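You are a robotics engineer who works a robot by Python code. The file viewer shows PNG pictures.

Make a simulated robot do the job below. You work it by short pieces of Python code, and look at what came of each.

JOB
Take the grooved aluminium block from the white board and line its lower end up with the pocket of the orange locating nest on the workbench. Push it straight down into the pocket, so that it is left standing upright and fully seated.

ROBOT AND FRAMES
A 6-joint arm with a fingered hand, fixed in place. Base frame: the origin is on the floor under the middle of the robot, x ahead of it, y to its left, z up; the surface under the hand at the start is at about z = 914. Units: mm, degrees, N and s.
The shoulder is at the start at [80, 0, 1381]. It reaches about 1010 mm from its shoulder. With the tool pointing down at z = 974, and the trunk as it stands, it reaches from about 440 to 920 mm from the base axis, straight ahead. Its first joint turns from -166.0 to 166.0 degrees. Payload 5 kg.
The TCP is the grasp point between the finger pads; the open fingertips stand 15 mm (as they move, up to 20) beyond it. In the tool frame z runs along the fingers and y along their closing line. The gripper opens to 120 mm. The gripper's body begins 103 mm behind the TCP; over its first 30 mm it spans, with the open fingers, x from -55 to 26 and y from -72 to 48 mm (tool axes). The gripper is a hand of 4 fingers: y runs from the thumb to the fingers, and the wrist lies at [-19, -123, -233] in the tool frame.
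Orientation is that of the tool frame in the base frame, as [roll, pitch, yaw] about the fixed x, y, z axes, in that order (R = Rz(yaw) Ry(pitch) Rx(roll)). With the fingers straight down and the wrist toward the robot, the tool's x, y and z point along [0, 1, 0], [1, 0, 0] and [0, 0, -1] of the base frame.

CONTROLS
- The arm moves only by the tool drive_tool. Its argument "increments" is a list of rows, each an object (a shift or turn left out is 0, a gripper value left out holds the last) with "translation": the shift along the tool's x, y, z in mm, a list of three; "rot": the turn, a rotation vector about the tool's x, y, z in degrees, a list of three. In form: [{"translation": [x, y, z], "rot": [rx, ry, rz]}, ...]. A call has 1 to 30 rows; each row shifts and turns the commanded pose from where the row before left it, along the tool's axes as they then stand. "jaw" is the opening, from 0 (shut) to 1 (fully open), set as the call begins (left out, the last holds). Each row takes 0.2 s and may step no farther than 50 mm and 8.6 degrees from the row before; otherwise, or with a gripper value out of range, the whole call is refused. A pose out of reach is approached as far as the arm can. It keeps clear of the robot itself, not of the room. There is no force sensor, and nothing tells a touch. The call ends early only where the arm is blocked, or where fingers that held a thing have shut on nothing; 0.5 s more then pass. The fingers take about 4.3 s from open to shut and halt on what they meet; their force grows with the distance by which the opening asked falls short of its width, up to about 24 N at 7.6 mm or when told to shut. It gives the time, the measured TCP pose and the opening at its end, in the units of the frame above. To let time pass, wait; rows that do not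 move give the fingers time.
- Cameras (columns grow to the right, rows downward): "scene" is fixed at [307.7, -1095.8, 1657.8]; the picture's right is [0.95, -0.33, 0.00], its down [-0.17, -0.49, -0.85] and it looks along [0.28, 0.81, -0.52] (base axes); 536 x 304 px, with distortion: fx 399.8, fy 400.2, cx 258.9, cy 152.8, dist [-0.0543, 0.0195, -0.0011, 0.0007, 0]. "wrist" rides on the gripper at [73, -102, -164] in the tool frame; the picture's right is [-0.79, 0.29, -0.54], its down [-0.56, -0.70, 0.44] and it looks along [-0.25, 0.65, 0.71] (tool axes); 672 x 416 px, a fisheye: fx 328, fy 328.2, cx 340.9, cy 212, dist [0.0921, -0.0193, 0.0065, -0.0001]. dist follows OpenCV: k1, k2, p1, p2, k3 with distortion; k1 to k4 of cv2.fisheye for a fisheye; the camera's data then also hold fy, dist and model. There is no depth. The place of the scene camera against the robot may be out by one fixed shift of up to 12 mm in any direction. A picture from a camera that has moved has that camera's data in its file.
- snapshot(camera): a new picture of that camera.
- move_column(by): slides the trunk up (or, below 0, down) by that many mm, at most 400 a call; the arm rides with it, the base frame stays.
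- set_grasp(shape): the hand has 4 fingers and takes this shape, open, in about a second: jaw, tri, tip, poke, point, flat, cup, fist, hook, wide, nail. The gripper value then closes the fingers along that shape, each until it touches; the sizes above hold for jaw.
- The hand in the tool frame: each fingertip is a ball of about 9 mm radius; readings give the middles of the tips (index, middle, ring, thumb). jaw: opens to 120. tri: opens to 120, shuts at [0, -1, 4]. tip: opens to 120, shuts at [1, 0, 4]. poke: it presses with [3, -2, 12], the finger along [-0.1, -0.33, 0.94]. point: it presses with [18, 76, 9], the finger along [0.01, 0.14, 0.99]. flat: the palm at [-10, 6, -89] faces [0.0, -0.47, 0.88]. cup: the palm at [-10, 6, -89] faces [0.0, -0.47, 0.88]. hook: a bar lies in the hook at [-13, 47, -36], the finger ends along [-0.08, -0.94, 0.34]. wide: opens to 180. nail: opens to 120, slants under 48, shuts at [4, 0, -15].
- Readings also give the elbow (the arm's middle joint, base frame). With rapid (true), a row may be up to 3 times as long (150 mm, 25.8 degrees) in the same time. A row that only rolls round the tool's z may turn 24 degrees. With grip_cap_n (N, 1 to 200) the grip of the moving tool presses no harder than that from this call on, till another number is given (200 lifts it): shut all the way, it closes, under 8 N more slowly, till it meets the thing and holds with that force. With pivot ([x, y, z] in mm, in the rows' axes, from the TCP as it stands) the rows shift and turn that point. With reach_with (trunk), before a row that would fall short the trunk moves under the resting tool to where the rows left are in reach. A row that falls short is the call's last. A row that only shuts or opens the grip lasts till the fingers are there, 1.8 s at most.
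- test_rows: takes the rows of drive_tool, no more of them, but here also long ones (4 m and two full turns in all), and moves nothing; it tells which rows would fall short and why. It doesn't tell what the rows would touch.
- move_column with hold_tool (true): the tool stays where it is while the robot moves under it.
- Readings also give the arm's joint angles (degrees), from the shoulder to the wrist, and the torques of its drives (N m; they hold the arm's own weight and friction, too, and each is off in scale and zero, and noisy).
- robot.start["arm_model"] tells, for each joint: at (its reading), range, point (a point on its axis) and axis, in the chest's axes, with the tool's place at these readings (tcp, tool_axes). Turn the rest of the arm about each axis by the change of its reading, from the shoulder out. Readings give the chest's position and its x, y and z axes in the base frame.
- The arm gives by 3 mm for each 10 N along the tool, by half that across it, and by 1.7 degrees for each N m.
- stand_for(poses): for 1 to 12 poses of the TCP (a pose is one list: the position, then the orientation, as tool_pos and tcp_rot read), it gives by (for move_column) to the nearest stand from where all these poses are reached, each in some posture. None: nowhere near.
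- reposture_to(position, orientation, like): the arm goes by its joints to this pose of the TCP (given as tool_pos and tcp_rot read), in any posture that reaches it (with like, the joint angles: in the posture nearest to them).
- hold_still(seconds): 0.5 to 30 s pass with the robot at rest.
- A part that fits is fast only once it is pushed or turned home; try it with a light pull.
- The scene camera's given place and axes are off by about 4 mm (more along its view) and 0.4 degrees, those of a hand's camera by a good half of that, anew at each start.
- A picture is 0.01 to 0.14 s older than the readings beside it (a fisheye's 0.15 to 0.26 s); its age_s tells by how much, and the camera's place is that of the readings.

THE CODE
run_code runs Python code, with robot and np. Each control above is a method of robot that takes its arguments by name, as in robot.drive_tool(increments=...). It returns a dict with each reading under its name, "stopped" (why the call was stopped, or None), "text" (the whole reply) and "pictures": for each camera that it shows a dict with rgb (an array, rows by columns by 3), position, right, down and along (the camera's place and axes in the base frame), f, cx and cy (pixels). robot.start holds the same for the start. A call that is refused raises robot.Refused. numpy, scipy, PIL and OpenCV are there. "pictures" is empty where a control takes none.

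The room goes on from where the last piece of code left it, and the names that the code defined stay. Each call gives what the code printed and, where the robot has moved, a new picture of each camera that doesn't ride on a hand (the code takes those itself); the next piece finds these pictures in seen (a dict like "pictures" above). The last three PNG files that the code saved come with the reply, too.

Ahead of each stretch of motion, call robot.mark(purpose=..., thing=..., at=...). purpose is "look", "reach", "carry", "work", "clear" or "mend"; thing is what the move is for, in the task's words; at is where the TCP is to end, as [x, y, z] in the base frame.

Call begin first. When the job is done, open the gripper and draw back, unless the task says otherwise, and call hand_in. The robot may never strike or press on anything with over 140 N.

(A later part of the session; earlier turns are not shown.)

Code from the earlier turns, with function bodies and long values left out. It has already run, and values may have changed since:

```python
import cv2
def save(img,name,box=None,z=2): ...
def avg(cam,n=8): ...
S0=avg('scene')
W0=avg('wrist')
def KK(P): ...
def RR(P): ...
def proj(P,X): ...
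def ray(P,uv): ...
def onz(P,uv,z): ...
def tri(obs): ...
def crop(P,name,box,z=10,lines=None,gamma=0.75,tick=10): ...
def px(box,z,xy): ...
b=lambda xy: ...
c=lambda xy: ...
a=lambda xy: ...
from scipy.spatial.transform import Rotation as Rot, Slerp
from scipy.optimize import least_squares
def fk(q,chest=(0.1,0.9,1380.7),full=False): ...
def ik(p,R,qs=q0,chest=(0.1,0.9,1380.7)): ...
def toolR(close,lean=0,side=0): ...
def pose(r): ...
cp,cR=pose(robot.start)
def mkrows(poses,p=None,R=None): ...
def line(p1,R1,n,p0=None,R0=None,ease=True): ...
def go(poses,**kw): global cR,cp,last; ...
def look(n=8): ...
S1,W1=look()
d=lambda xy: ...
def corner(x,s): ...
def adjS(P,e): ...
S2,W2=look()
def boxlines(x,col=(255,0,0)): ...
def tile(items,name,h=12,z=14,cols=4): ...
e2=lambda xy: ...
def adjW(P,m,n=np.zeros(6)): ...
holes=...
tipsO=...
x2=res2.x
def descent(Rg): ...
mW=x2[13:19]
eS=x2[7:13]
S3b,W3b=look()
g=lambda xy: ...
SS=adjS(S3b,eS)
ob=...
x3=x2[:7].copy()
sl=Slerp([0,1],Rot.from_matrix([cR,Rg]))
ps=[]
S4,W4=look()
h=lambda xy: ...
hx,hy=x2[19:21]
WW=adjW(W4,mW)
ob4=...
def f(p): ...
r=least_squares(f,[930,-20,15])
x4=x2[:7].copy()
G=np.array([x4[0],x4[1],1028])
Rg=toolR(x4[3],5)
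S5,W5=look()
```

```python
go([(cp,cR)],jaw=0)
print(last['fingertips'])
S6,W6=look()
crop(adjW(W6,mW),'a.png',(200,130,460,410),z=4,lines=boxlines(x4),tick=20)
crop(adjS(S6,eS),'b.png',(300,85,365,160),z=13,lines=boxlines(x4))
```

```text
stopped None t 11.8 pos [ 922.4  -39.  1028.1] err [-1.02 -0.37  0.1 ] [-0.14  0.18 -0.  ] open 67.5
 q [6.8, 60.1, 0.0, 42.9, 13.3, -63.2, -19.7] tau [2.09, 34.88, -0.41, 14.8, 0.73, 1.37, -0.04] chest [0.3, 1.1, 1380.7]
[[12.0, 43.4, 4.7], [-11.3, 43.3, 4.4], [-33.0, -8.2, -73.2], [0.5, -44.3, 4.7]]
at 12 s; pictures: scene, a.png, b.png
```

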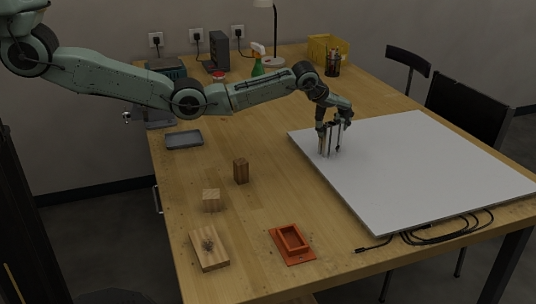

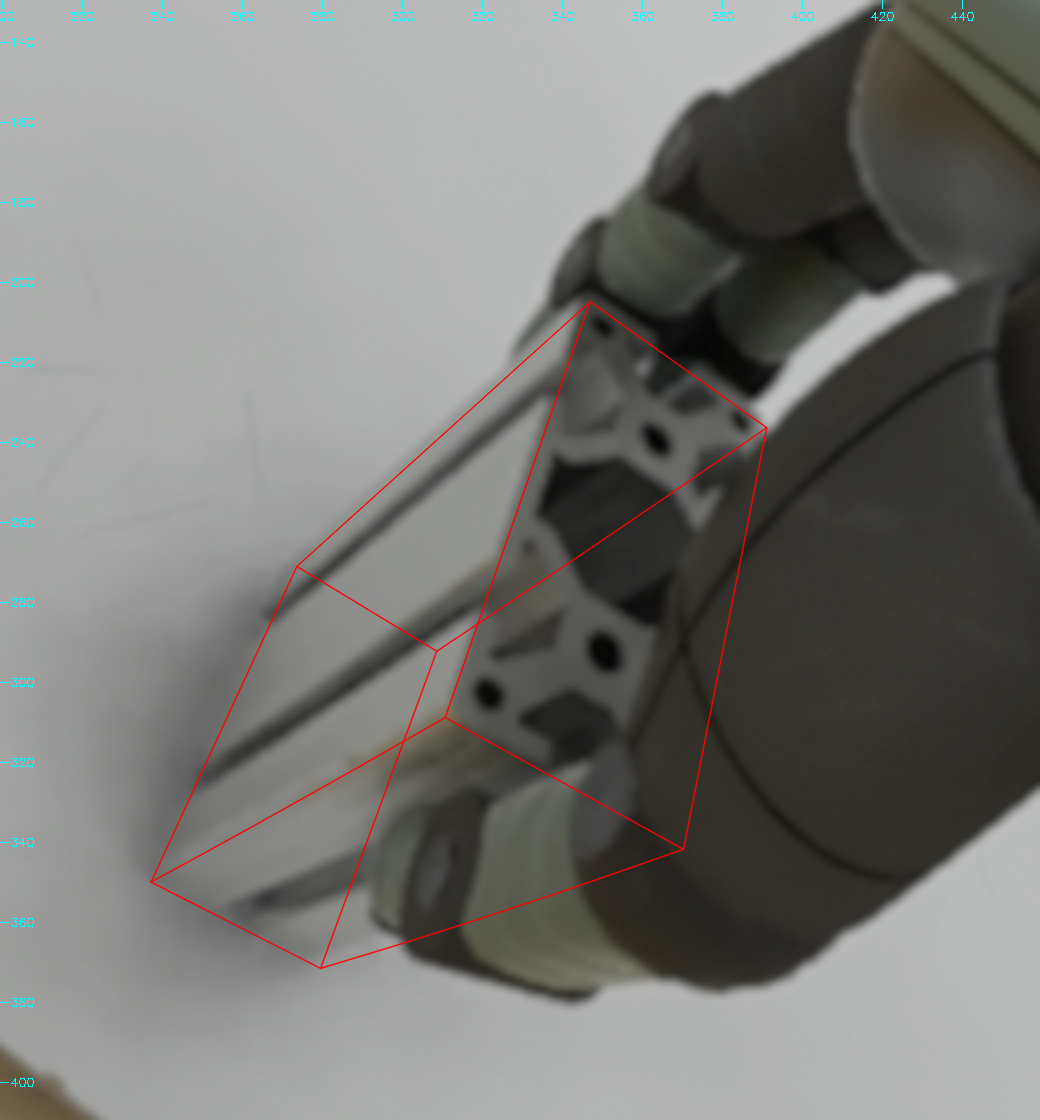

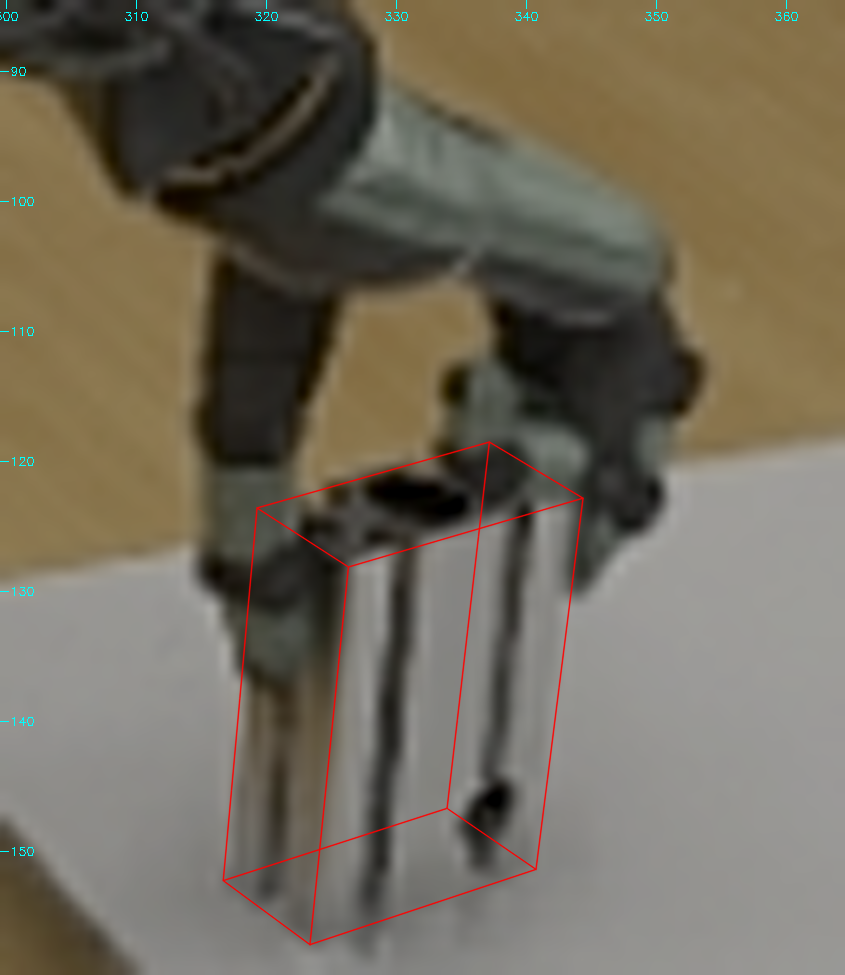

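```python
robot.mark(purpose='carry',thing='grooved aluminium block',at=[631.5,-391,1065])
go([(cp+[dx,dx,dz],cR) for dx,dz in((0,6),(0,18),(-3,34),(-8,48))])
print(last['fingertips'])
S7,W7=look()
x7=x4.copy();x7[:3]+=[-8,-8,48]
crop(adjW(W7,mW),'a.png',(200,130,460,410),z=4,lines=boxlines(x7),tick=20)
crop(adjS(S7,eS),'b.png',(300,75,365,150),z=13,lines=boxlines(x7))
```

```text
stopped None t 13.1 pos [ 915.2  -46.5 1075.8] err [-0.22  0.13 -0.2 ] [-0.12  0.08  0.1 ] open 66.7
 q [7.5, 60.5, 0.0, 50.2, 13.0, -70.8, -18.5] tau [1.4, 37.67, -0.3, 15.3, 0.92, 1.71, 0.07] chest [0.5, 1.0, 1380.7]
[[12.0, 43.4, 4.7], [-11.3, 43.3, 4.4], [-32.5, -4.5, -77.9], [0.5, -44.3, 4.7]]
at 13 s; pictures: scene, a.png, b.png
```

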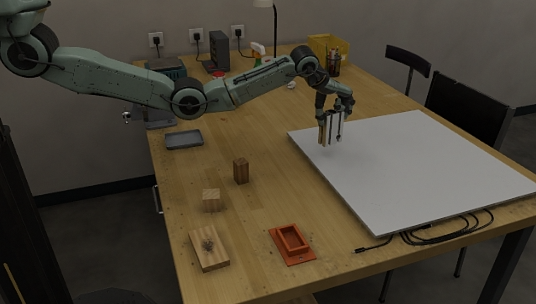

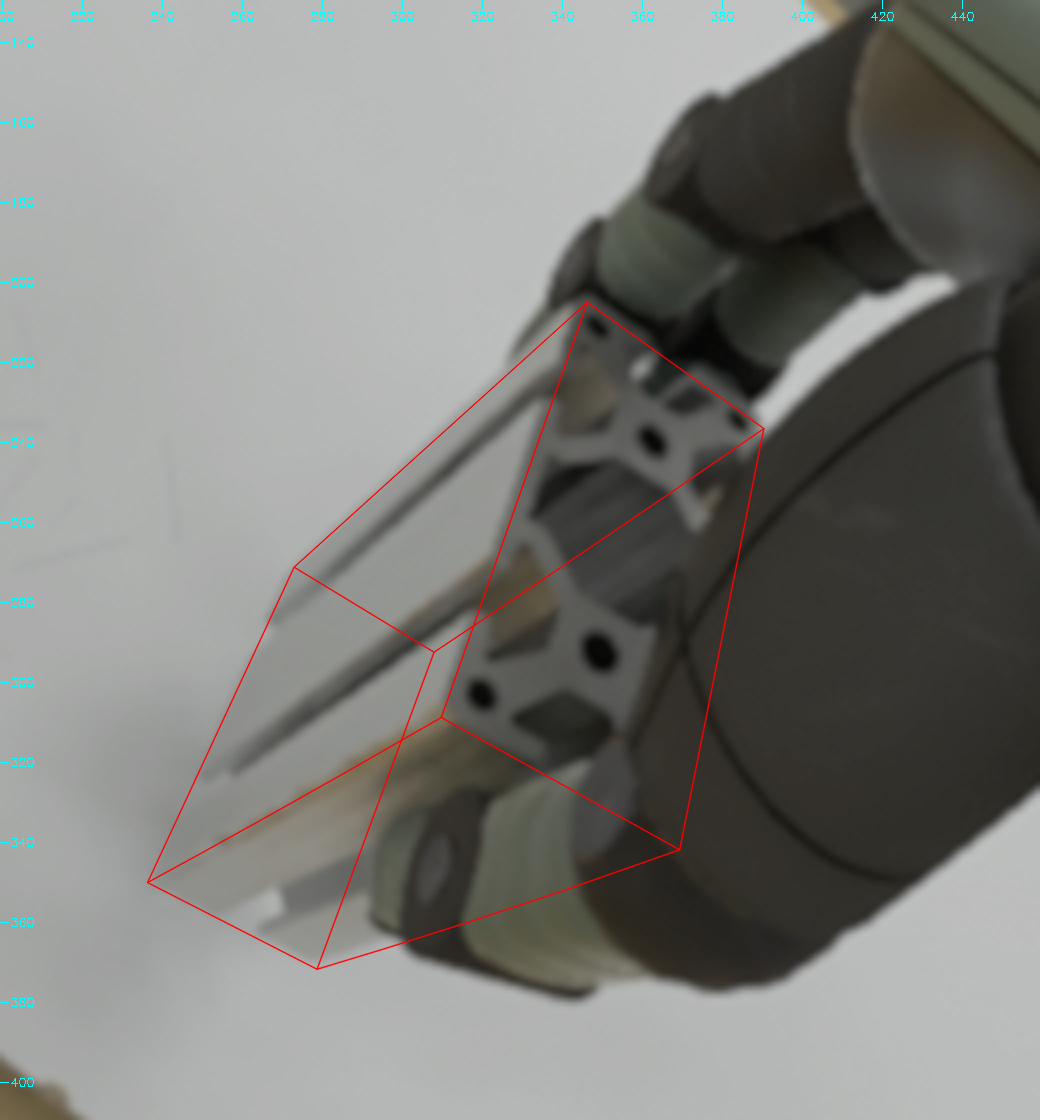

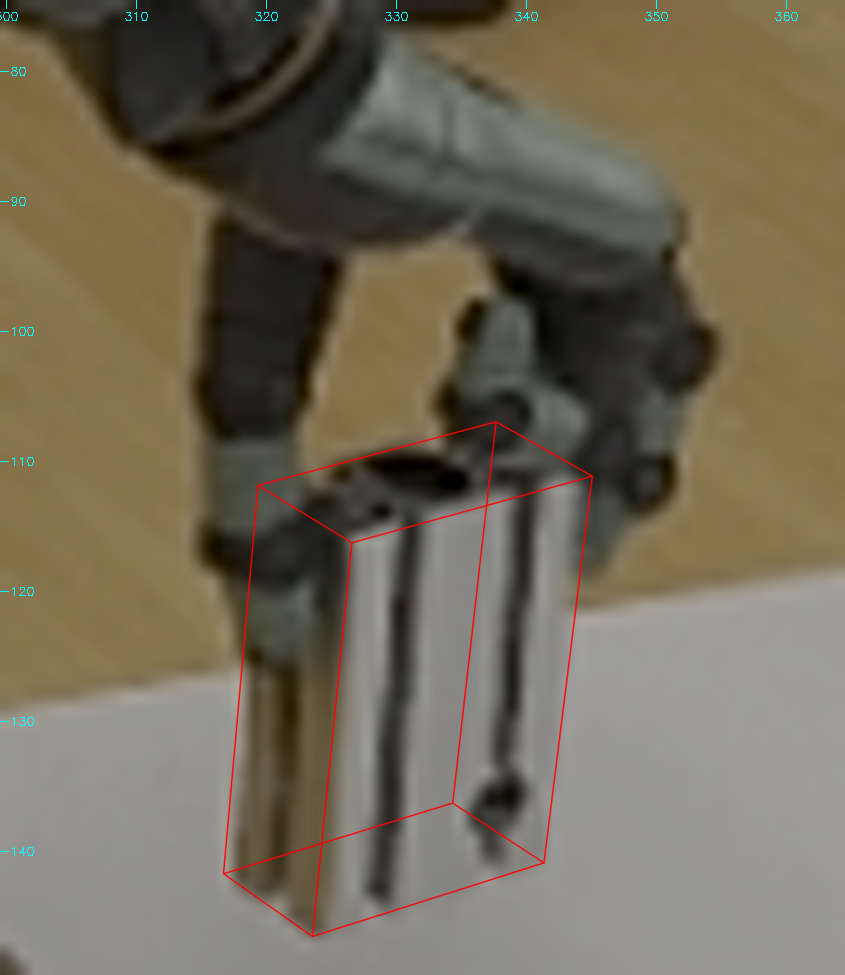

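```python
Hh=np.array([633,-391,1072.]);Rn=toolR(-90.6,5)
robot.mark(purpose='carry',thing='grooved aluminium block',at=Hh.tolist())
ps=line(Hh,Rn,18)
ps=[(p+[0,0,14*np.sin(np.pi*(i+1)/18)],R) for i,(p,R) in enumerate(ps)]
t=robot.test_rows(increments=mkrows(ps))['text'];print(t)
assert t.startswith('every')
go(ps)
print(last['fingertips'])
S8,W8=look(12)
crop(W8,'a.png',(170,180,410,416),z=5,tick=20)
crop(S8,'b.png',(255,150,335,275),z=9)
```

```text
every row is in reach
fingertips at the last pose, as now bent (base frame): [[644.0, -433.0, 1071.0], [621.0, -433.0, 1072.0], [600.0, -378.0, 1150.0], [633.0, -345.0, 1065.0]]
stopped None t 17.1 pos [ 631.7 -390.8 1072.1] err [-1.3  0.2  0.1] [-0.2  0.2  0.1] open 66.7
 q [24.8, 42.3, 0.0, 87.4, -39.4, -105.3, 46.4] tau [1.45, 30.49, -0.33, 12.28, -1.07, 1.17, 0.0] chest [0.4, 0.7, 1380.7]
[[11.0, 42.5, 5.1], [-11.7, 42.4, 4.5], [-32.5, -4.5, -77.9], [1.2, -46.7, 3.6]]
at 17 s; pictures: scene, a.png, b.png
```

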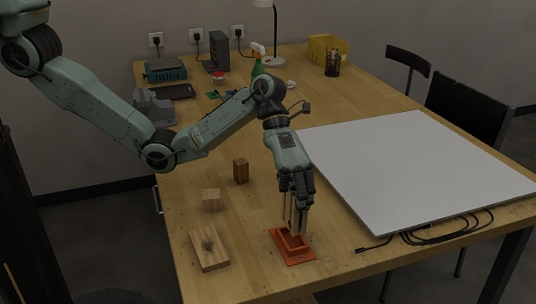

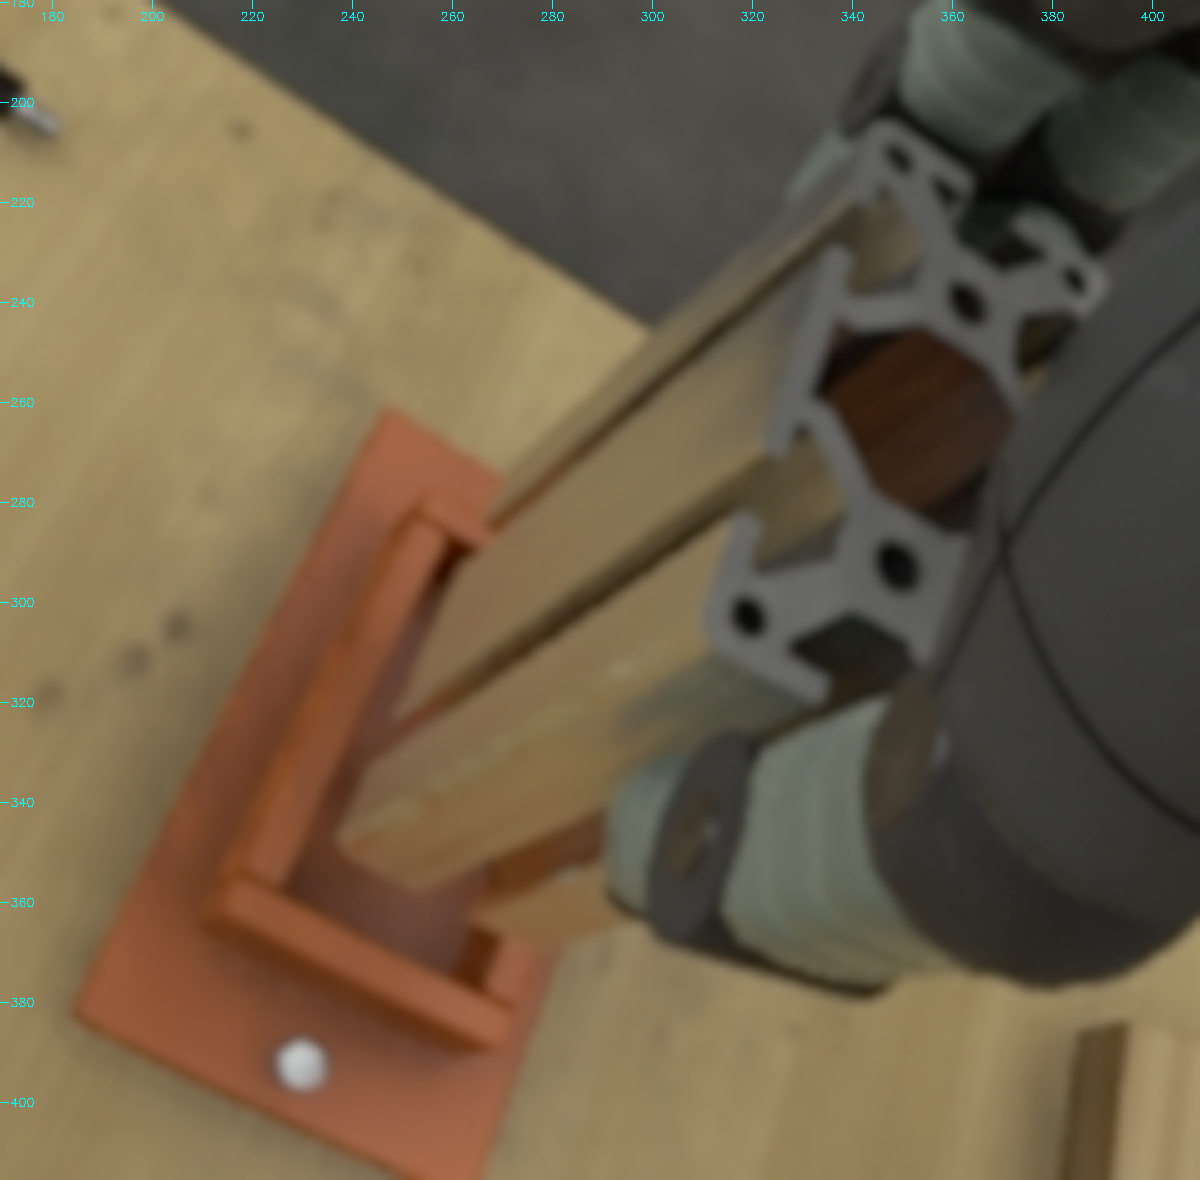

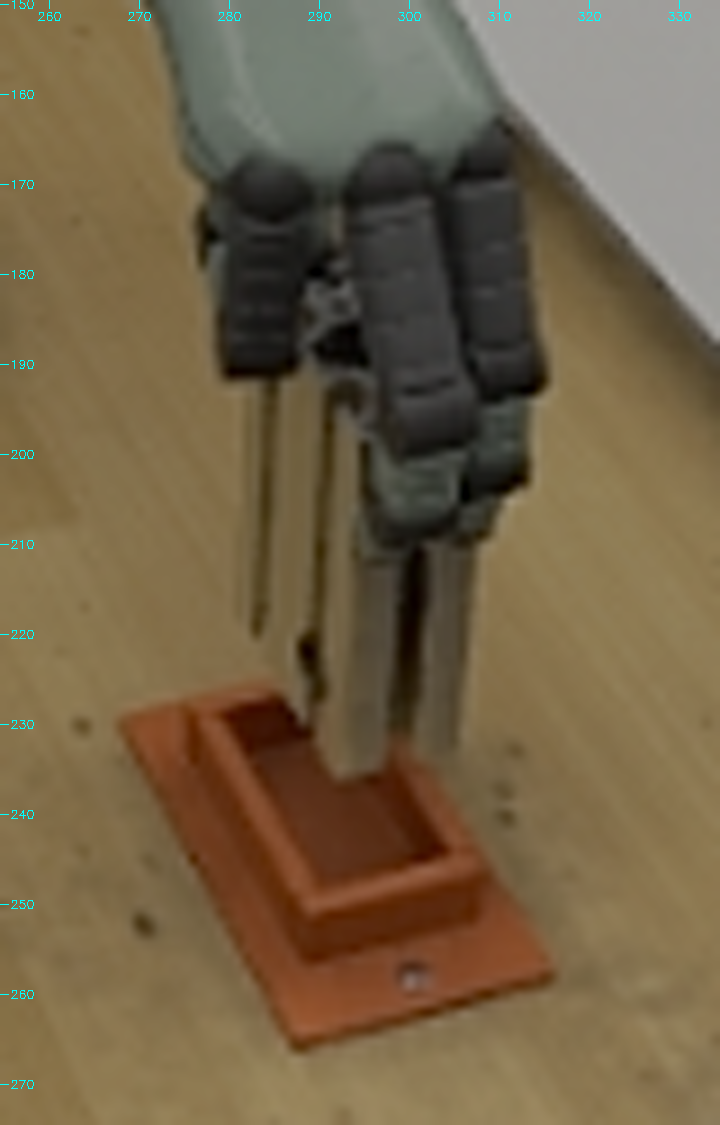

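```python
W8=dict(W8,rgb=avg('wrist',30)['rgb'])
crop(W8,'a.png',(200,320,300,405),z=12)
crop(W8,'b.png',(220,245,310,335),z=12)
crop(S8,'c.png',(266,200,320,268),z=16)
```

```text
at 17 s; pictures: a.png, b.png, c.png
```

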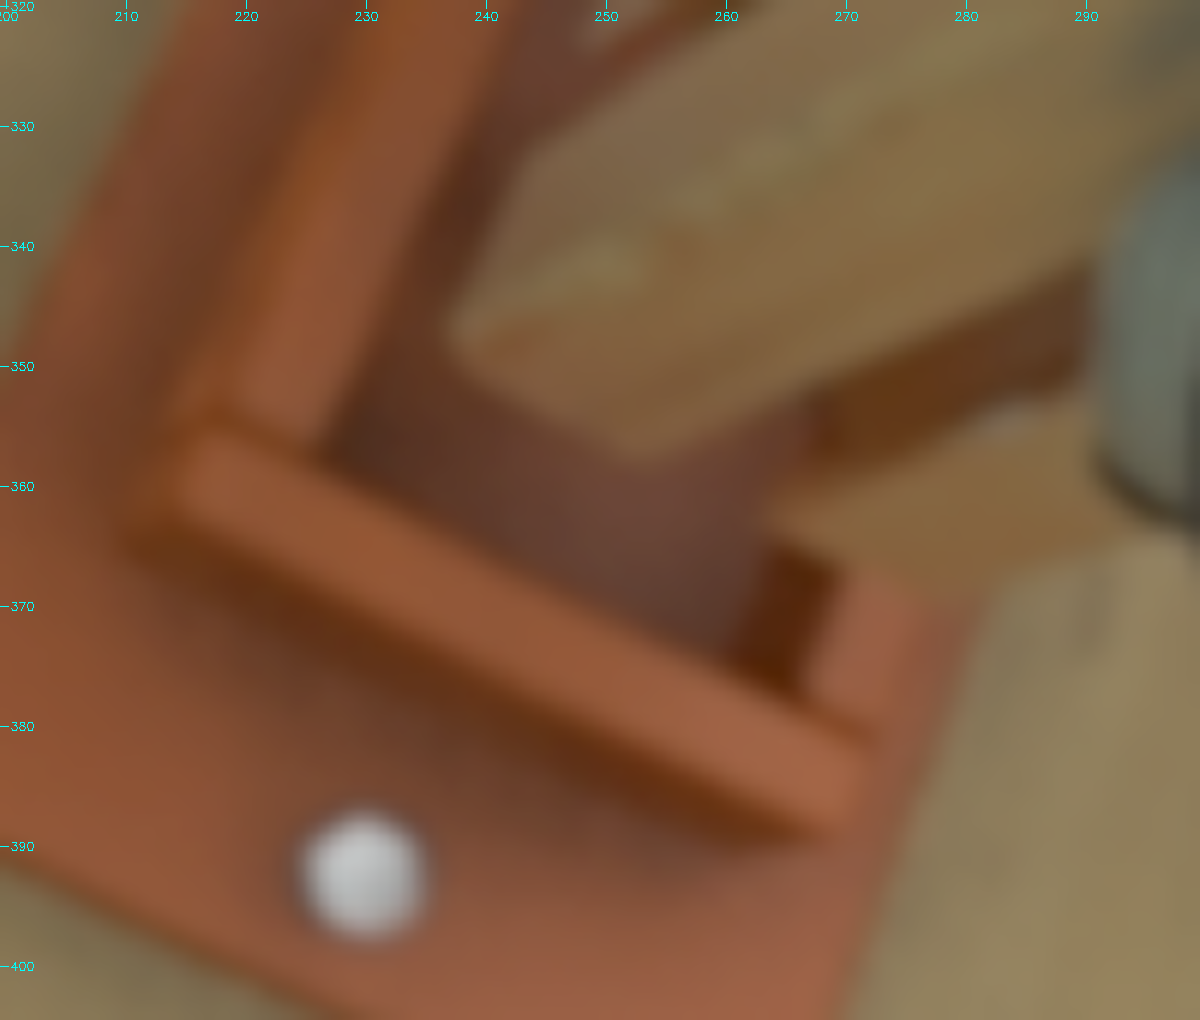

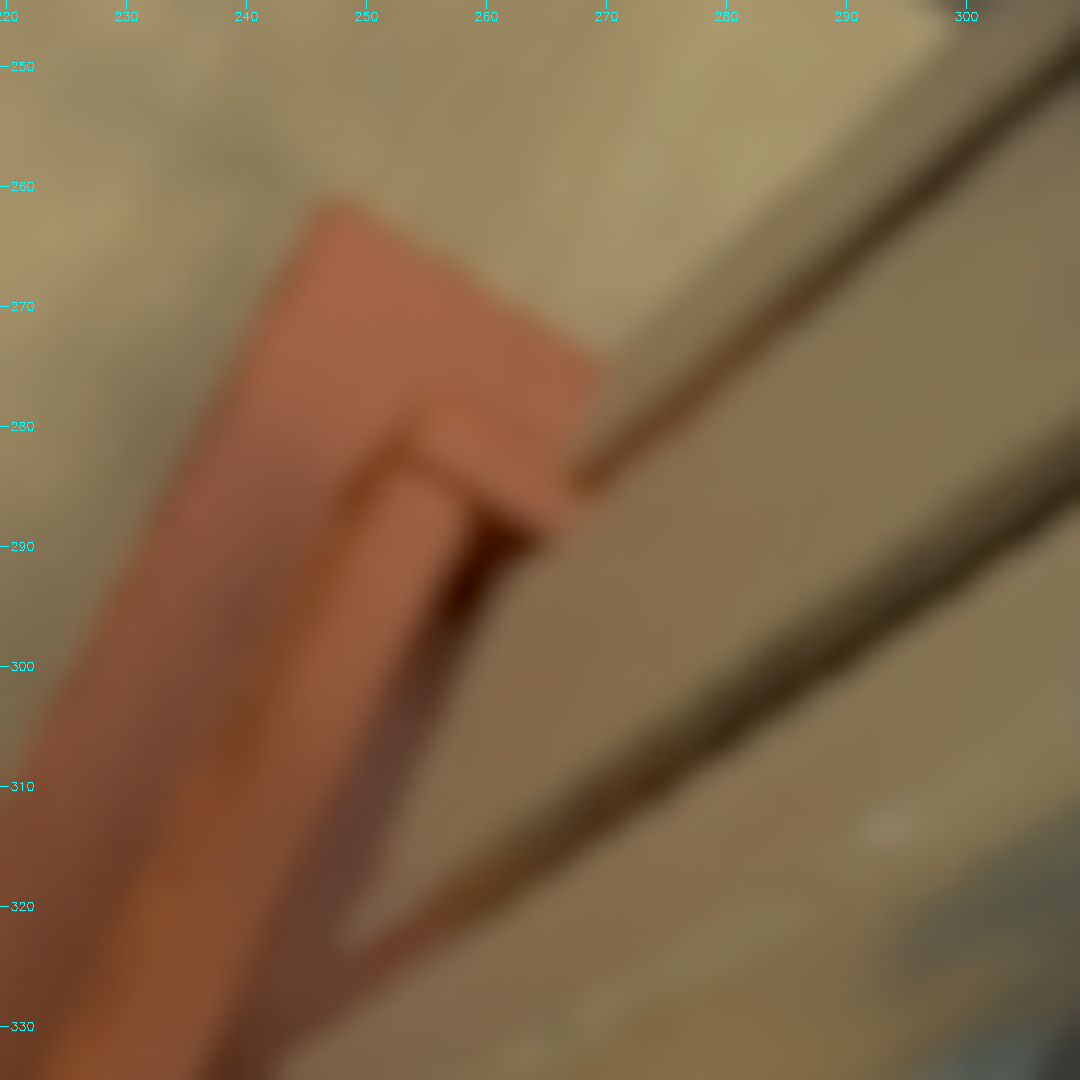

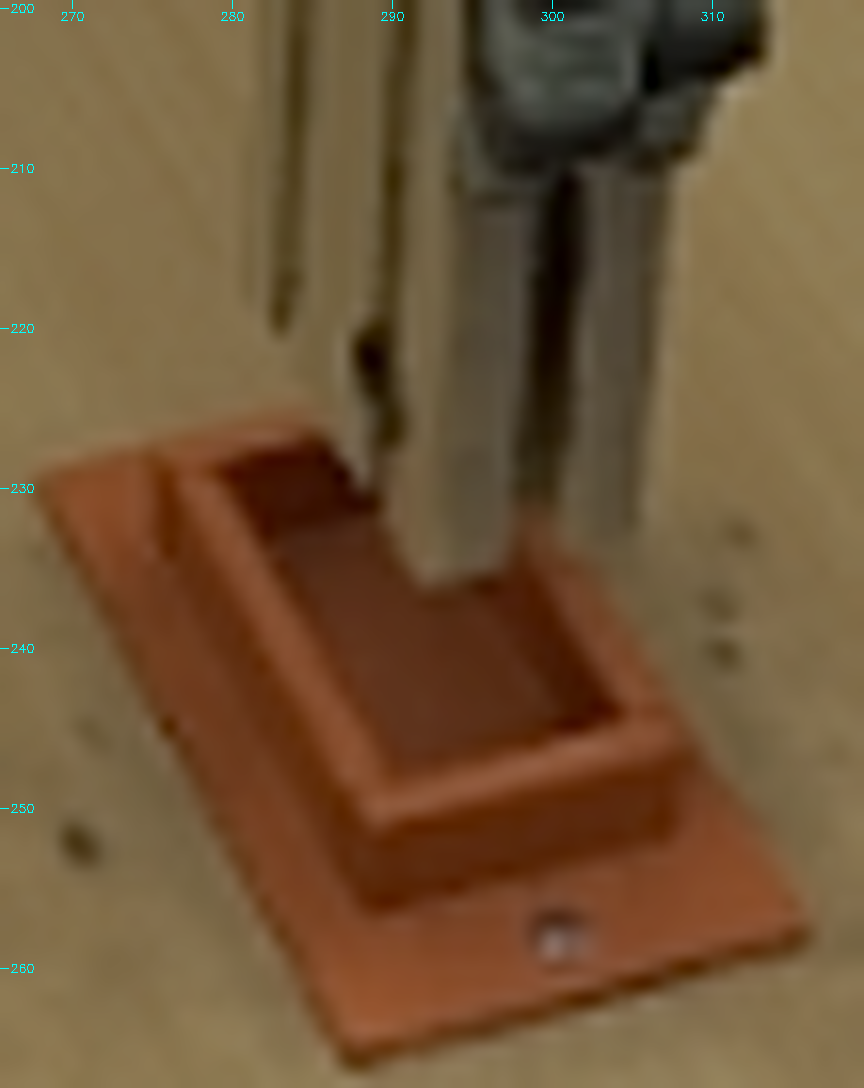

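```python
from scipy.ndimage import map_coordinates, gaussian_filter
def blob(P,uv,r=4.5,sign=-1):
    im=P['rgb'].astype(float).mean(2);uv=np.array(uv,float)
    for it in range(4):
        gx,gy=np.meshgrid(np.arange(-r,r+.01,.25),np.arange(-r,r+.01,.25));m=gx**2+gy**2<=r*r
        v=sign*map_coordinates(im,[uv[1]+gy[m],uv[0]+gx[m]],order=3)
        w=np.clip(v-(v.max()+np.percentile(v,20))/2,0,None);uv=uv+[(w*gx[m]).sum()/w.sum(),(w*gy[m]).sum()/w.sum()]
    return uv
k8=lambda xy:px((170,180),5,xy);k5=lambda xy:px((200,130),4,xy)
views={'S0':S0,'S4':S3b,'S8':S8,'W0':W0,'W1':W1,'W2':W2,'W4':W4,'W5':W5,'W8':W8}
par={'eS':x2[7:13].copy(),'mW':x2[13:19].copy(),'nest':np.array([631.5,-391,89.3,919,941,76,39,6.5,139,79,60,921]),'dim':np.array([74.6,37.3,112,19,33.7,14.4,4.2]),
 'B1':np.r_[x2[[0,1]],x2[3]],'B2':np.r_[x4[[0,1]],x4[3]],'zb':np.array([938.]),'B8':np.array([632,-391,982,0,0,-90.6])}
for k in views:
    if k[0]=='W':par['n'+k]=np.zeros(6)
def cam(p,k): return adjS(views[k],p['eS']) if k[0]=='S' else adjW(views[k],p['mW'],p['n'+k])
def TB(p,name):
    v=p[name]
    if len(v)==3: return np.array([v[0],v[1],p['zb'][0]]),Rot.from_euler('z',v[2],degrees=True).as_matrix()
    return v[:3],(Rot.from_rotvec([v[3],v[4],0],degrees=True)*Rot.from_euler('z',v[5],degrees=True)).as_matrix()
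def bp(p,name,X): t,R=TB(p,name);return np.array(X,float)@R.T+t
def npnt(p,X): n=p['nest'];return Rot.from_euler('z',n[2],degrees=True).apply(np.array(X,float))+[n[0],n[1],0]
def hole(p,name,s):
    L,Wd,H,c_,hx_,hy_,sw=p['dim']; return bp(p,name,[s[0]*c_,0,H] if s[1]==0 else [s[0]*hx_,s[1]*hy_,H])
HO=[]
for s,(p_,q_) in holes.items():
    s=tuple(np.sign(s));HO+=[('W1','B1',s,blob(W1,d(p_),2.8)),('W2','B1',s,blob(W2,e2(q_),4.5 if s[1]==0 else 3.2))]
order=[(-1,0),(1,0),(-1,1),(1,1),(1,-1)];rad=[6.5,5,5,3.5,3.2]
for s,(s_,uv),r_ in zip(order,ob4,rad): HO.append(('W4','B2',s,blob(W4,uv,r_*.9)))
for s,uv,r_ in zip(order,[(594,646),(652,438),(477,684),(599,323),(736,421)],rad): HO.append(('W5','B2',s,blob(W5,k5(uv),r_)))
for s,uv,r_ in zip(order,[(898,568),(967,301),(749,617),(899,158),(1075,277)],rad): HO.append(('W8','B8',s,blob(W8,k8(uv),r_)))
SC=[('W0',1,blob(W0,c((247,275)),7,1)),('W0',-1,blob(W0,c((860,631)),5.5,1)),('W8',1,blob(W8,k8((302,1065)),8,1))]
FR={'b1':[('W1',(88.5,177.5)),('W2',(98,319.7)),('S0',(286.0,131.3))],'b2':[('W1',(315,62)),('W2',(366.8,123.5)),('S0',(418,109))],'mag':[('W0',(496.2,16.3)),('W1',(525.7,106)),('W2',(557.3,146.5))],
'spot1':[('S0',blob(S0,b((176,606)),2.5)),('W0',blob(W0,c((441,831)),6))],
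'spot2':[('S0',blob(S0,b((819,411)),1.8)),('W0',blob(W0,c((694,223)),4.5)),('W8',blob(W8,k8((177,627)),5))],
'spot4':[('S0',blob(S0,b((812,365)),1.5)),('W0',blob(W0,c((655,177)),4.5)),('W8',blob(W8,k8((134,662)),5))],
'spot3':[('S0',blob(S0,b((835,293)),2)),('W0',blob(W0,c((612,86)),4.5)),('W8',blob(W8,k8((48,698)),5))]}
# nest frame: x along long axis (+ = base +y), y (+ = base -x)
def nedge(kind,side,t0=-.8,t1=.8):
    def fn(p):
        n=p['nest'];L,Wd,z={'in':(n[5]/2,n[6]/2,n[4]),'out':(n[5]/2+n[7],n[6]/2+n[7],n[4]),'pl':(n[8]/2,n[9]/2,n[3]),'fl':(n[5]/2,n[6]/2,n[3]),'ft':(n[5]/2+n[7],n[6]/2+n[7],n[3])}[kind]
        X={'+y':[[L,Wd*t0,z],[L,Wd*t1,z]],'-y':[[-L,Wd*t0,z],[-L,Wd*t1,z]],'-x':[[L*t0,Wd,z],[L*t1,Wd,z]],'+x':[[L*t0,-Wd,z],[L*t1,-Wd,z]]}[side]
        return npnt(p,X)
    fn.name=kind+side;return fn
def bedge(name,A,B):
    def fn(p):
        L,Wd,H,c_,hx_,hy_,sw=p['dim'];env={'l':L/2,'w':Wd/2,'H':H,'c':c_,'s':sw}
        return bp(p,name,[eval(cA,env),eval(cB,env)])
    cA,cB=compile(A,'','eval'),compile(B,'','eval');fn.name=name+A+'..'+B;return fn
ED=[]
for sd in('+y','-y','+x','-x'): ED+=[('W0',nedge('in',sd),4),('S0',nedge('in',sd,-.6,.6),3)]
ED+=[('W0',nedge('pl','+y'),4),('W0',nedge('pl','-x',-.8,.9),5),('W0',nedge('pl','+x',.6,.9),2),('W0',nedge('pl','+x',-.95,-.75),1),('W0',nedge('pl','-y',-.9,-.3),2),('W0',nedge('out','-x'),4),('W0',nedge('fl','+x',-.7,.7),3),
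 ('S0',nedge('out','-x'),3),('S0',nedge('out','-y'),3),('S0',nedge('ft','-y'),3),('S0',nedge('pl','+x',-.9,-.5),2),('S0',nedge('pl','+y',.6,.9),1),('S0',nedge('fl','+x',-.1,.7),2),
 ('W8',nedge('in','+x',-.9,.9),6),('W8',nedge('in','+y',-.85,.85),5),('W8',nedge('in','-x',.82,.95),1),('W8',nedge('in','-y',-.92,-.8),1),('W8',nedge('out','+y'),4),('W8',nedge('pl','-y',-.9,-.4),2),('W8',nedge('pl','-x',.55,.9),2),('W8',nedge('pl','+x',-.9,.9),5),('W8',nedge('pl','+y',-.9,.5),4)]
def wristblock(v,B):
    return [(v,bedge(B,'(-c+s+3,w,0)','(c-s-3,w,0)'),4),(v,bedge(B,'(-l+4,w,0)','(-c-s-2,w,0)'),2),(v,bedge(B,'(-l,w-4,0)','(-l,s+2,0)'),2),(v,bedge(B,'(-l,-s-1.5,0)','(-l,-s-5,0)'),1),
     (v,bedge(B,'(-l,s,3)','(-l,s,35)'),3),(v,bedge(B,'(-l,-s,6)','(-l,-s,18)'),1),(v,bedge(B,'(-c-s,w,5)','(-c-s,w,95)'),6),(v,bedge(B,'(c-s,w,18)','(c-s,w,100)'),6)]
def sceneblock(v,B):
    return [(v,bedge(B,'(l,-w+4,0)','(l,-s-2,0)'),2),(v,bedge(B,'(l-3,-w,0)','(c+s+2,-w,0)'),1),(v,bedge(B,'(2,-w,0)','(c-s-2,-w,0)'),1),(v,bedge(B,'(l,-s,14)','(l,-s,60)'),4),(v,bedge(B,'(l,s,14)','(l,s,60)'),4),(v,bedge(B,'(l-1.8,w-.3,8)','(l-1.8,w-.3,60)'),4)]
ED+=wristblock('W8','B8')+sceneblock('S8','B8')
for v in('W4','W5'): ED+=[(v,bedge('B2','(-c-s,w,5)','(-c-s,w,95)'),6),(v,bedge('B2','(c-s,w,10)','(c-s,w,100)'),6),(v,bedge('B2','(-l,s,10)','(-l,s,50)'),3)]
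ED+=[('W4',bedge('B2','(-l,-s,20)','(-l,-s,85)'),4),('W2',bedge('B1','(-l,-s,15)','(-l,-s,95)'),4),('W2',bedge('B1','(-l,s,15)','(-l,s,95)'),4),('W1',bedge('B1','(-l,-s,15)','(-l,-s,95)'),4),('W1',bedge('B1','(-l,s,15)','(-l,s,95)'),4),
 ('W4',bedge('B2','(l,w-4,H)','(l,s+2,H)'),2),('W4',bedge('B2','(l,-w+4,H)','(l,-s-2,H)'),2),('W4',bedge('B2','(-10,-w,H)','(10,-w,H)'),3),('W8',bedge('B8','(l,w-4,H)','(l,s+2,H)'),2),('W8',bedge('B8','(l,-w+4,H)','(l,-s-2,H)'),2),
 ('W5',bedge('B2','(-10,w,H)','(10,w,H)'),3),('W5',bedge('B2','(-l,w-4,H)','(-l,s+2,H)'),2),('W8',bedge('B8','(-10,w,H)','(10,w,H)'),3),('W8',bedge('B8','(-l,w-4,H)','(-l,s+2,H)'),2)]
def epts(C,X,n):
    t=((np.arange(n)+.5)/n)[:,None];return proj(C,X[0]+(X[1]-X[0])*t)
def measure(p,ED,rng_=2.5):
    M=[]
    for v,fn,n in ED:
        C=cam(p,v);X=fn(p);u=epts(C,X,n);ends=proj(C,X);tv=ends[1]-ends[0];ln=np.linalg.norm(tv);tv/=ln;nv=np.array([-tv[1],tv[0]])
        im=views[v]['rgb'].astype(float);R_=rng_ if v[0]=='W' else min(rng_,1.3);ss=np.arange(-R_-.5,R_+.51,.05);out=[];wt=[]
        for q in u:
            tt=np.linspace(-.5,.5,7)*ln/n;pts=q+ss[:,None,None]*nv+tt[None,:,None]*tv
            pr=cv2.remap(im.astype(np.float32),pts[...,0].astype(np.float32),pts[...,1].astype(np.float32),cv2.INTER_CUBIC).mean(1)
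            gr=np.linalg.norm(pr[20:]-pr[:-20],axis=1);gr=gaussian_filter(gr,4,mode='nearest');i=gr.argmax()
            out.append(q+ss[i+10]*nv);wt.append(0 if i in(0,len(gr)-1) else 1)
        M.append((np.array(out),nv,np.array(wt)))
    return M
def resid(p,M,ED,verbose=False):
    C={k:cam(p,k) for k in views};r=[]
    for (v,fn,n),(u,nv,wt) in zip(ED,M):
        e=(epts(C[v],fn(p),n)-u)@nv*wt;r+=list(e/(0.45 if v[0]=='W' else 0.25))
        if verbose: print(v,fn.name,e)
    for v,B,s,uv in HO:
        e=proj(C[v],hole(p,B,s))[0]-uv;r+=list(e/.2)
        if verbose: print(v,s,e)
    for v,s,uv in SC:
        e=proj(C[v],npnt(p,[s*p['nest'][10],0,p['nest'][11]]))[0]-uv;r+=list(e/.4)
        if verbose: print('screw',v,e)
    for k,o in FR.items():
        X,_=tri([(C[v],uv) for v,uv in o])
        e=np.concatenate([proj(C[v],X)[0]-uv for v,uv in o]);r+=list(e/(.25 if k[0]=='s' else .5))
        if k[0]=='s': r.append((X[2]-914)/1.5)
        if verbose: print(k,X,e)
    for v in('W0','W1','W2'):
        r+=list((proj(C[v],tipsO[[0,1,3]]@views[v]['tR'].T+views[v]['tp'])-[(349,197.5),(372.5,212.7),(296,392)]).ravel()/np.array([2.5]*4+[6]*2))
    for P,uv in ((S0,(254,185.5)),(S1,(291.8,122.8)),(S2,(307.8,105))):
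        r+=list((proj(C['S0'],tipsO[3]@P['tR'].T+P['tp'])[0]-uv)/0.7)
    r+=list(p['eS']/[8,8,8,.4,.4,.4])+list(p['mW']/[2.5,2.5,2.5,.25,.25,.25])
    for k in views:
        if k[0]=='W': r+=list(p['n'+k]/[.6,.6,.6,.15,.15,.15])
    r.append((p['nest'][11]-p['nest'][3]-2)/1.5)
    return np.array(r)
def solve(p,ED,keys=None,rngs=(3,2,1.5)):
    keys=keys or list(p)
    def un(x):
        q=dict(p);i=0
        for k in keys: q[k]=x[i:i+len(p[k])];i+=len(p[k])
        return q
    for R_ in rngs:
        M=measure(p,ED,R_)
        s=least_squares(lambda x:resid(un(x),M,ED),np.concatenate([p[k] for k in keys]),loss='soft_l1',f_scale=1.5,max_nfev=12,x_scale='jac');p=un(s.x)
    return p,M,s
def show(p,v,name,box,z):
    crop(cam(p,v),name,box,z=z,lines=[(fn(p),(0,255,0) if fn.name[0]=='B' else (0,0,255)) for vv,fn,n in ED if vv==v],tick=20)
# initial guess from hand-picked points
ka=lambda xy:px((200,320),12,xy);kb=lambda xy:px((220,245),12,xy);kc=lambda xy:px((266,200),16,xy)
def f(x):
    p=dict(par,nW8=x[:6],B8=x[6:]);C=cam(p,'W8');n=p['nest'];r=[]
    for X,uv in(([38,-19.5,941],ka((320,458))),([38,19.5,941],ka((795,700))),([-38,-19.5,941],kb((480,510)))): r+=list(proj(C,npnt(p,X))[0]-uv)
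    r+=list(proj(C,npnt(p,[60,0,921]))[0]-SC[2][2])
    for v,B,s,uv in HO:
        if v=='W8': r+=list(proj(C,hole(p,B,s))[0]-uv)
    for X,uv in(([-37.3,4.2,0],ka((635,468))),([-37.3,-4.2,0],ka((745,522))),([-23.2,18.6,0],ka((525,155)))): r+=list(proj(C,bp(p,'B8',X))[0]-uv)
    r+=list(proj(cam(p,'S8'),bp(p,'B8',[37.3,-18.6,0]))[0]-kc((420,595)))
    return np.r_[r,x[:6]/[.6,.6,.6,.15,.15,.15]]
s_=least_squares(f,np.r_[np.zeros(6),par['B8']]);par['nW8']=s_.x[:6];par['B8']=s_.x[6:];print(s_.x,s_.fun)
import time;t0=time.time()
P1,M,s_=solve(par,ED);print(time.time()-t0,s_.cost)
for k,v in P1.items():print(k,v)
resid(P1,M,ED,True)
show(P1,'W8','a.png',(170,190,400,416),5);show(P1,'W0','b.png',(175,245,325,380),7);show(P1,'S8','c.png',(266,200,320,268),16)
```

```text
[   1.16    0.04   -0.53    0.08   -0.42    0.09  635.85 -388.59  981.35
    0.37   -0.18  -90.32] [-0.78 -0.45 -1.03 -0.48 -0.24 -0.25 -1.07  0.33  0.23 -0.34 -0.16  0.51
  0.03 -0.25 -0.21  0.16 -0.29  0.53  0.09 -0.68  0.52 -0.3  -0.1   0.45
  0.46 -1.78  1.93  0.06 -0.89  0.55 -2.78  0.58]
13.206313371658325 65.88685747010885
eS [-5.03  0.74  2.18  0.3   0.33 -0.08]
mW [-1.08  0.94 -1.04  0.12  0.12  0.61]
nest [ 630.11 -390.83   89.37  918.87  940.73   78.52   40.55    6.99  141.21
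   80.82   59.84  922.24]
dim [ 76.18  38.22 116.8   19.11  33.4   14.29   4.18]
B1 [948.42  53.83  15.62]
B2 [922.51 -37.3   10.87]
zb [933.37]
B8 [ 633.67 -390.1   977.99   -0.76    0.71  -90.35]
nW0 [ 0.01 -0.15 -0.29 -0.13 -0.03 -0.06]
nW1 [ 0.08  0.12  0.69  0.35 -0.05 -0.25]
nW2 [-0.02 -0.22 -0.77 -0.11  0.18  0.14]
nW4 [ 0.06  0.99  0.43 -0.02 -0.04  0.01]
nW5 [-0.06 -0.99 -0.01 -0.18  0.11 -0.01]
nW8 [ 0.21  0.06  0.   -0.11 -0.36  0.01]
W0 in+y [ 0.29  0.09 -0.07  0.08]
S0 in+y [-0.05 -0.1  -0.  ]
W0 in-y [0.1  0.05 0.1  0.4 ]
S0 in-y [0.06 0.26 0.26]
W0 in+x [0.16 0.05 0.3  0.1 ]
S0 in+x [-0.16 -0.06  0.05]
W0 in-x [-0.6 -0.2 -0.1 -0.1]
S0 in-x [-0.01 -0.06 -0.1 ]
W0 pl+y [-0.02  0.13  0.13  0.13]
W0 pl-x [ 0.55  0.54  0.84  0.84 -1.07]
W0 pl+x [0.44 0.59]
W0 pl+x [0.05]
W0 pl-y [-0.03 -0.03]
W0 out-x [0.05 0.1  0.19 0.24]
W0 fl+x [-0.66 -0.56 -0.46]
S0 out-x [-0.16 -0.06  0.04]
S0 out-y [0.1  0.1  0.15]
S0 ft-y [-0.26 -0.26 -0.26]
S0 pl+x [ 0.09 -0.01]
S0 pl+y [0.2]
S0 fl+x [-0.16 -0.21]
W8 in+x [ 0.55  0.15 -0.15 -0.15 -0.04  0.26]
W8 in+y [ 0.21  0.01 -0.09  0.06  0.3 ]
W8 in-x [0.05]
W8 in-y [0.05]
W8 out+y [-0.03 -0.03 -0.03  0.11]
W8 pl-y [-0.33 -0.43]
W8 pl-x [-0.05  0.  ]
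W8 pl+x [-0.09  0.01  0.06  0.07  0.27]
W8 pl+y [-0.17 -0.22 -0.27 -0.32]
W8 B8(-c+s+3,w,0)..(c-s-3,w,0) [-0.32 -0.02  0.03  0.23]
W8 B8(-l+4,w,0)..(-c-s-2,w,0) [0.03 0.08]
W8 B8(-l,w-4,0)..(-l,s+2,0) [0.13 0.18]
W8 B8(-l,-s-1.5,0)..(-l,-s-5,0) [-0.17]
W8 B8(-l,s,3)..(-l,s,35) [-0.02  0.12  0.22]
W8 B8(-l,-s,6)..(-l,-s,18) [-0.11]
W8 B8(-c-s,w,5)..(-c-s,w,95) [ 0.2  -0.16 -0.01 -0.17  0.08 -0.03]
W8 B8(c-s,w,18)..(c-s,w,100) [ 0.28  0.02  0.02  0.16  0.26 -0.05]
S8 B8(l,-w+4,0)..(l,-s-2,0) [ 0.1  -0.05]
S8 B8(l-3,-w,0)..(c+s+2,-w,0) [0.03]
S8 B8(2,-w,0)..(c-s-2,-w,0) [-0.13]
S8 B8(l,-s,14)..(l,-s,60) [ 0.35  0.2  -0.1   0.05]
S8 B8(l,s,14)..(l,s,60) [ 0.22 -0.08  0.17 -0.08]
S8 B8(l-1.8,w-.3,8)..(l-1.8,w-.3,60) [ 0.26  0.01  0.06 -0.09]
W4 B2(-c-s,w,5)..(-c-s,w,95) [-0.14  0.11  0.2   0.25  0.19 -0.22]
W4 B2(c-s,w,10)..(c-s,w,100) [-0.18 -0.03 -0.14  0.01 -0.05 -0.16]
W4 B2(-l,s,10)..(-l,s,50) [0.34 0.13 0.03]
W5 B2(-c-s,w,5)..(-c-s,w,95) [-0.37 -0.02  0.04  0.14  0.2   0.21]
W5 B2(c-s,w,10)..(c-s,w,100) [-0.27 -0.06 -0.01  0.05  0.05  0.11]
W5 B2(-l,s,10)..(-l,s,50) [0.26 0.01 0.06]
W4 B2(-l,-s,20)..(-l,-s,85) [-0.08  0.02  0.26  0.41]
W2 B1(-l,-s,15)..(-l,-s,95) [ 0.1 -0.   0.1  0.2]
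W2 B1(-l,s,15)..(-l,s,95) [ 0.16 -0.04 -0.04 -0.19]
W1 B1(-l,-s,15)..(-l,-s,95) [-0.07  0.18 -0.02 -0.23]
W1 B1(-l,s,15)..(-l,s,95) [-0.06  0.04  0.03 -0.07]
W4 B2(l,w-4,H)..(l,s+2,H) [-0.28 -0.09]
W4 B2(l,-w+4,H)..(l,-s-2,H) [0.15 0.09]
W4 B2(-10,-w,H)..(10,-w,H) [0.1  0.05 0.05]
W8 B8(l,w-4,H)..(l,s+2,H) [0.81 0.81]
W8 B8(l,-w+4,H)..(l,-s-2,H) [-0. -0.]
W5 B2(-10,w,H)..(10,w,H) [-0.1 -0.2 -0.2]
W5 B2(-l,w-4,H)..(-l,s+2,H) [-0.06 -0.16]
W8 B8(-10,w,H)..(10,w,H) [-0.02  0.18 -0.02]
W8 B8(-l,w-4,H)..(-l,s+2,H) [-0.51 -0.31]
W1 (np.float64(-1.0), np.float64(0.0)) [-0.14  0.08]
W2 (np.float64(-1.0), np.float64(0.0)) [-0.02 -0.03]
W1 (np.float64(1.0), np.float64(0.0)) [-0.22  0.08]
W2 (np.float64(1.0), np.float64(0.0)) [0.04 0.07]
W1 (np.float64(-1.0), np.float64(1.0)) [-0.02  0.18]
W2 (np.float64(-1.0), np.float64(1.0)) [ 0.05 -0.02]
W1 (np.float64(-1.0), np.float64(-1.0)) [0.02 0.09]
W2 (np.float64(-1.0), np.float64(-1.0)) [-0.02 -0.2 ]
W1 (np.float64(1.0), np.float64(1.0)) [ 0.26 -0.22]
W2 (np.float64(1.0), np.float64(1.0)) [0.06 0.15]
W1 (np.float64(1.0), np.float64(-1.0)) [ 0.27 -0.58]
W2 (np.float64(1.0), np.float64(-1.0)) [-0.19  0.02]
W4 (-1, 0) [-0.07 -0.12]
W4 (1, 0) [0.04 0.03]
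W4 (-1, 1) [-0.18 -0.13]
W4 (1, 1) [0.02 0.09]
W4 (1, -1) [0.01 0.03]
W5 (-1, 0) [ 0.06 -0.03]
W5 (1, 0) [-0.08 -0.05]
W5 (-1, 1) [0.03 0.  ]
W5 (1, 1) [-0.05  0.11]
W5 (1, -1) [0.07 0.01]
W8 (-1, 0) [-0.02  0.03]
W8 (1, 0) [ 0.12 -0.07]
W8 (-1, 1) [-0.17  0.04]
W8 (1, 1) [-0.    0.06]
W8 (1, -1) [ 0.14 -0.13]
screw W0 [-0.24  1.13]
screw W0 [0.08 0.15]
screw W8 [0.26 0.07]
b1 [841.91 156.91 935.7 ] [-0.27 -0.29 -0.22  0.35  0.13  0.03]
b2 [1455.7   156.    935.67] [-0.04  0.59 -0.18 -0.11  0.11 -0.33]
mag [ 5644.37 -1546.59   874.34] [ 0.04 -0.21 -0.13  0.37  0.07 -0.18]
spot1 [ 568.82 -401.02  913.88] [-0.02  0.03  0.03 -0.06]
spot2 [ 684.62 -396.03  913.95] [-0.04  0.01  0.04  0.   -0.1  -0.08]
spot4 [ 688.56 -385.81  914.35] [-0.04 -0.02  0.09  0.15 -0.24 -0.05]
spot3 [ 699.75 -371.28  914.3 ] [ 0.04 -0.02  0.1   0.13 -0.09  0.17]
at 17 s; pictures: a.png, b.png, c.png
```

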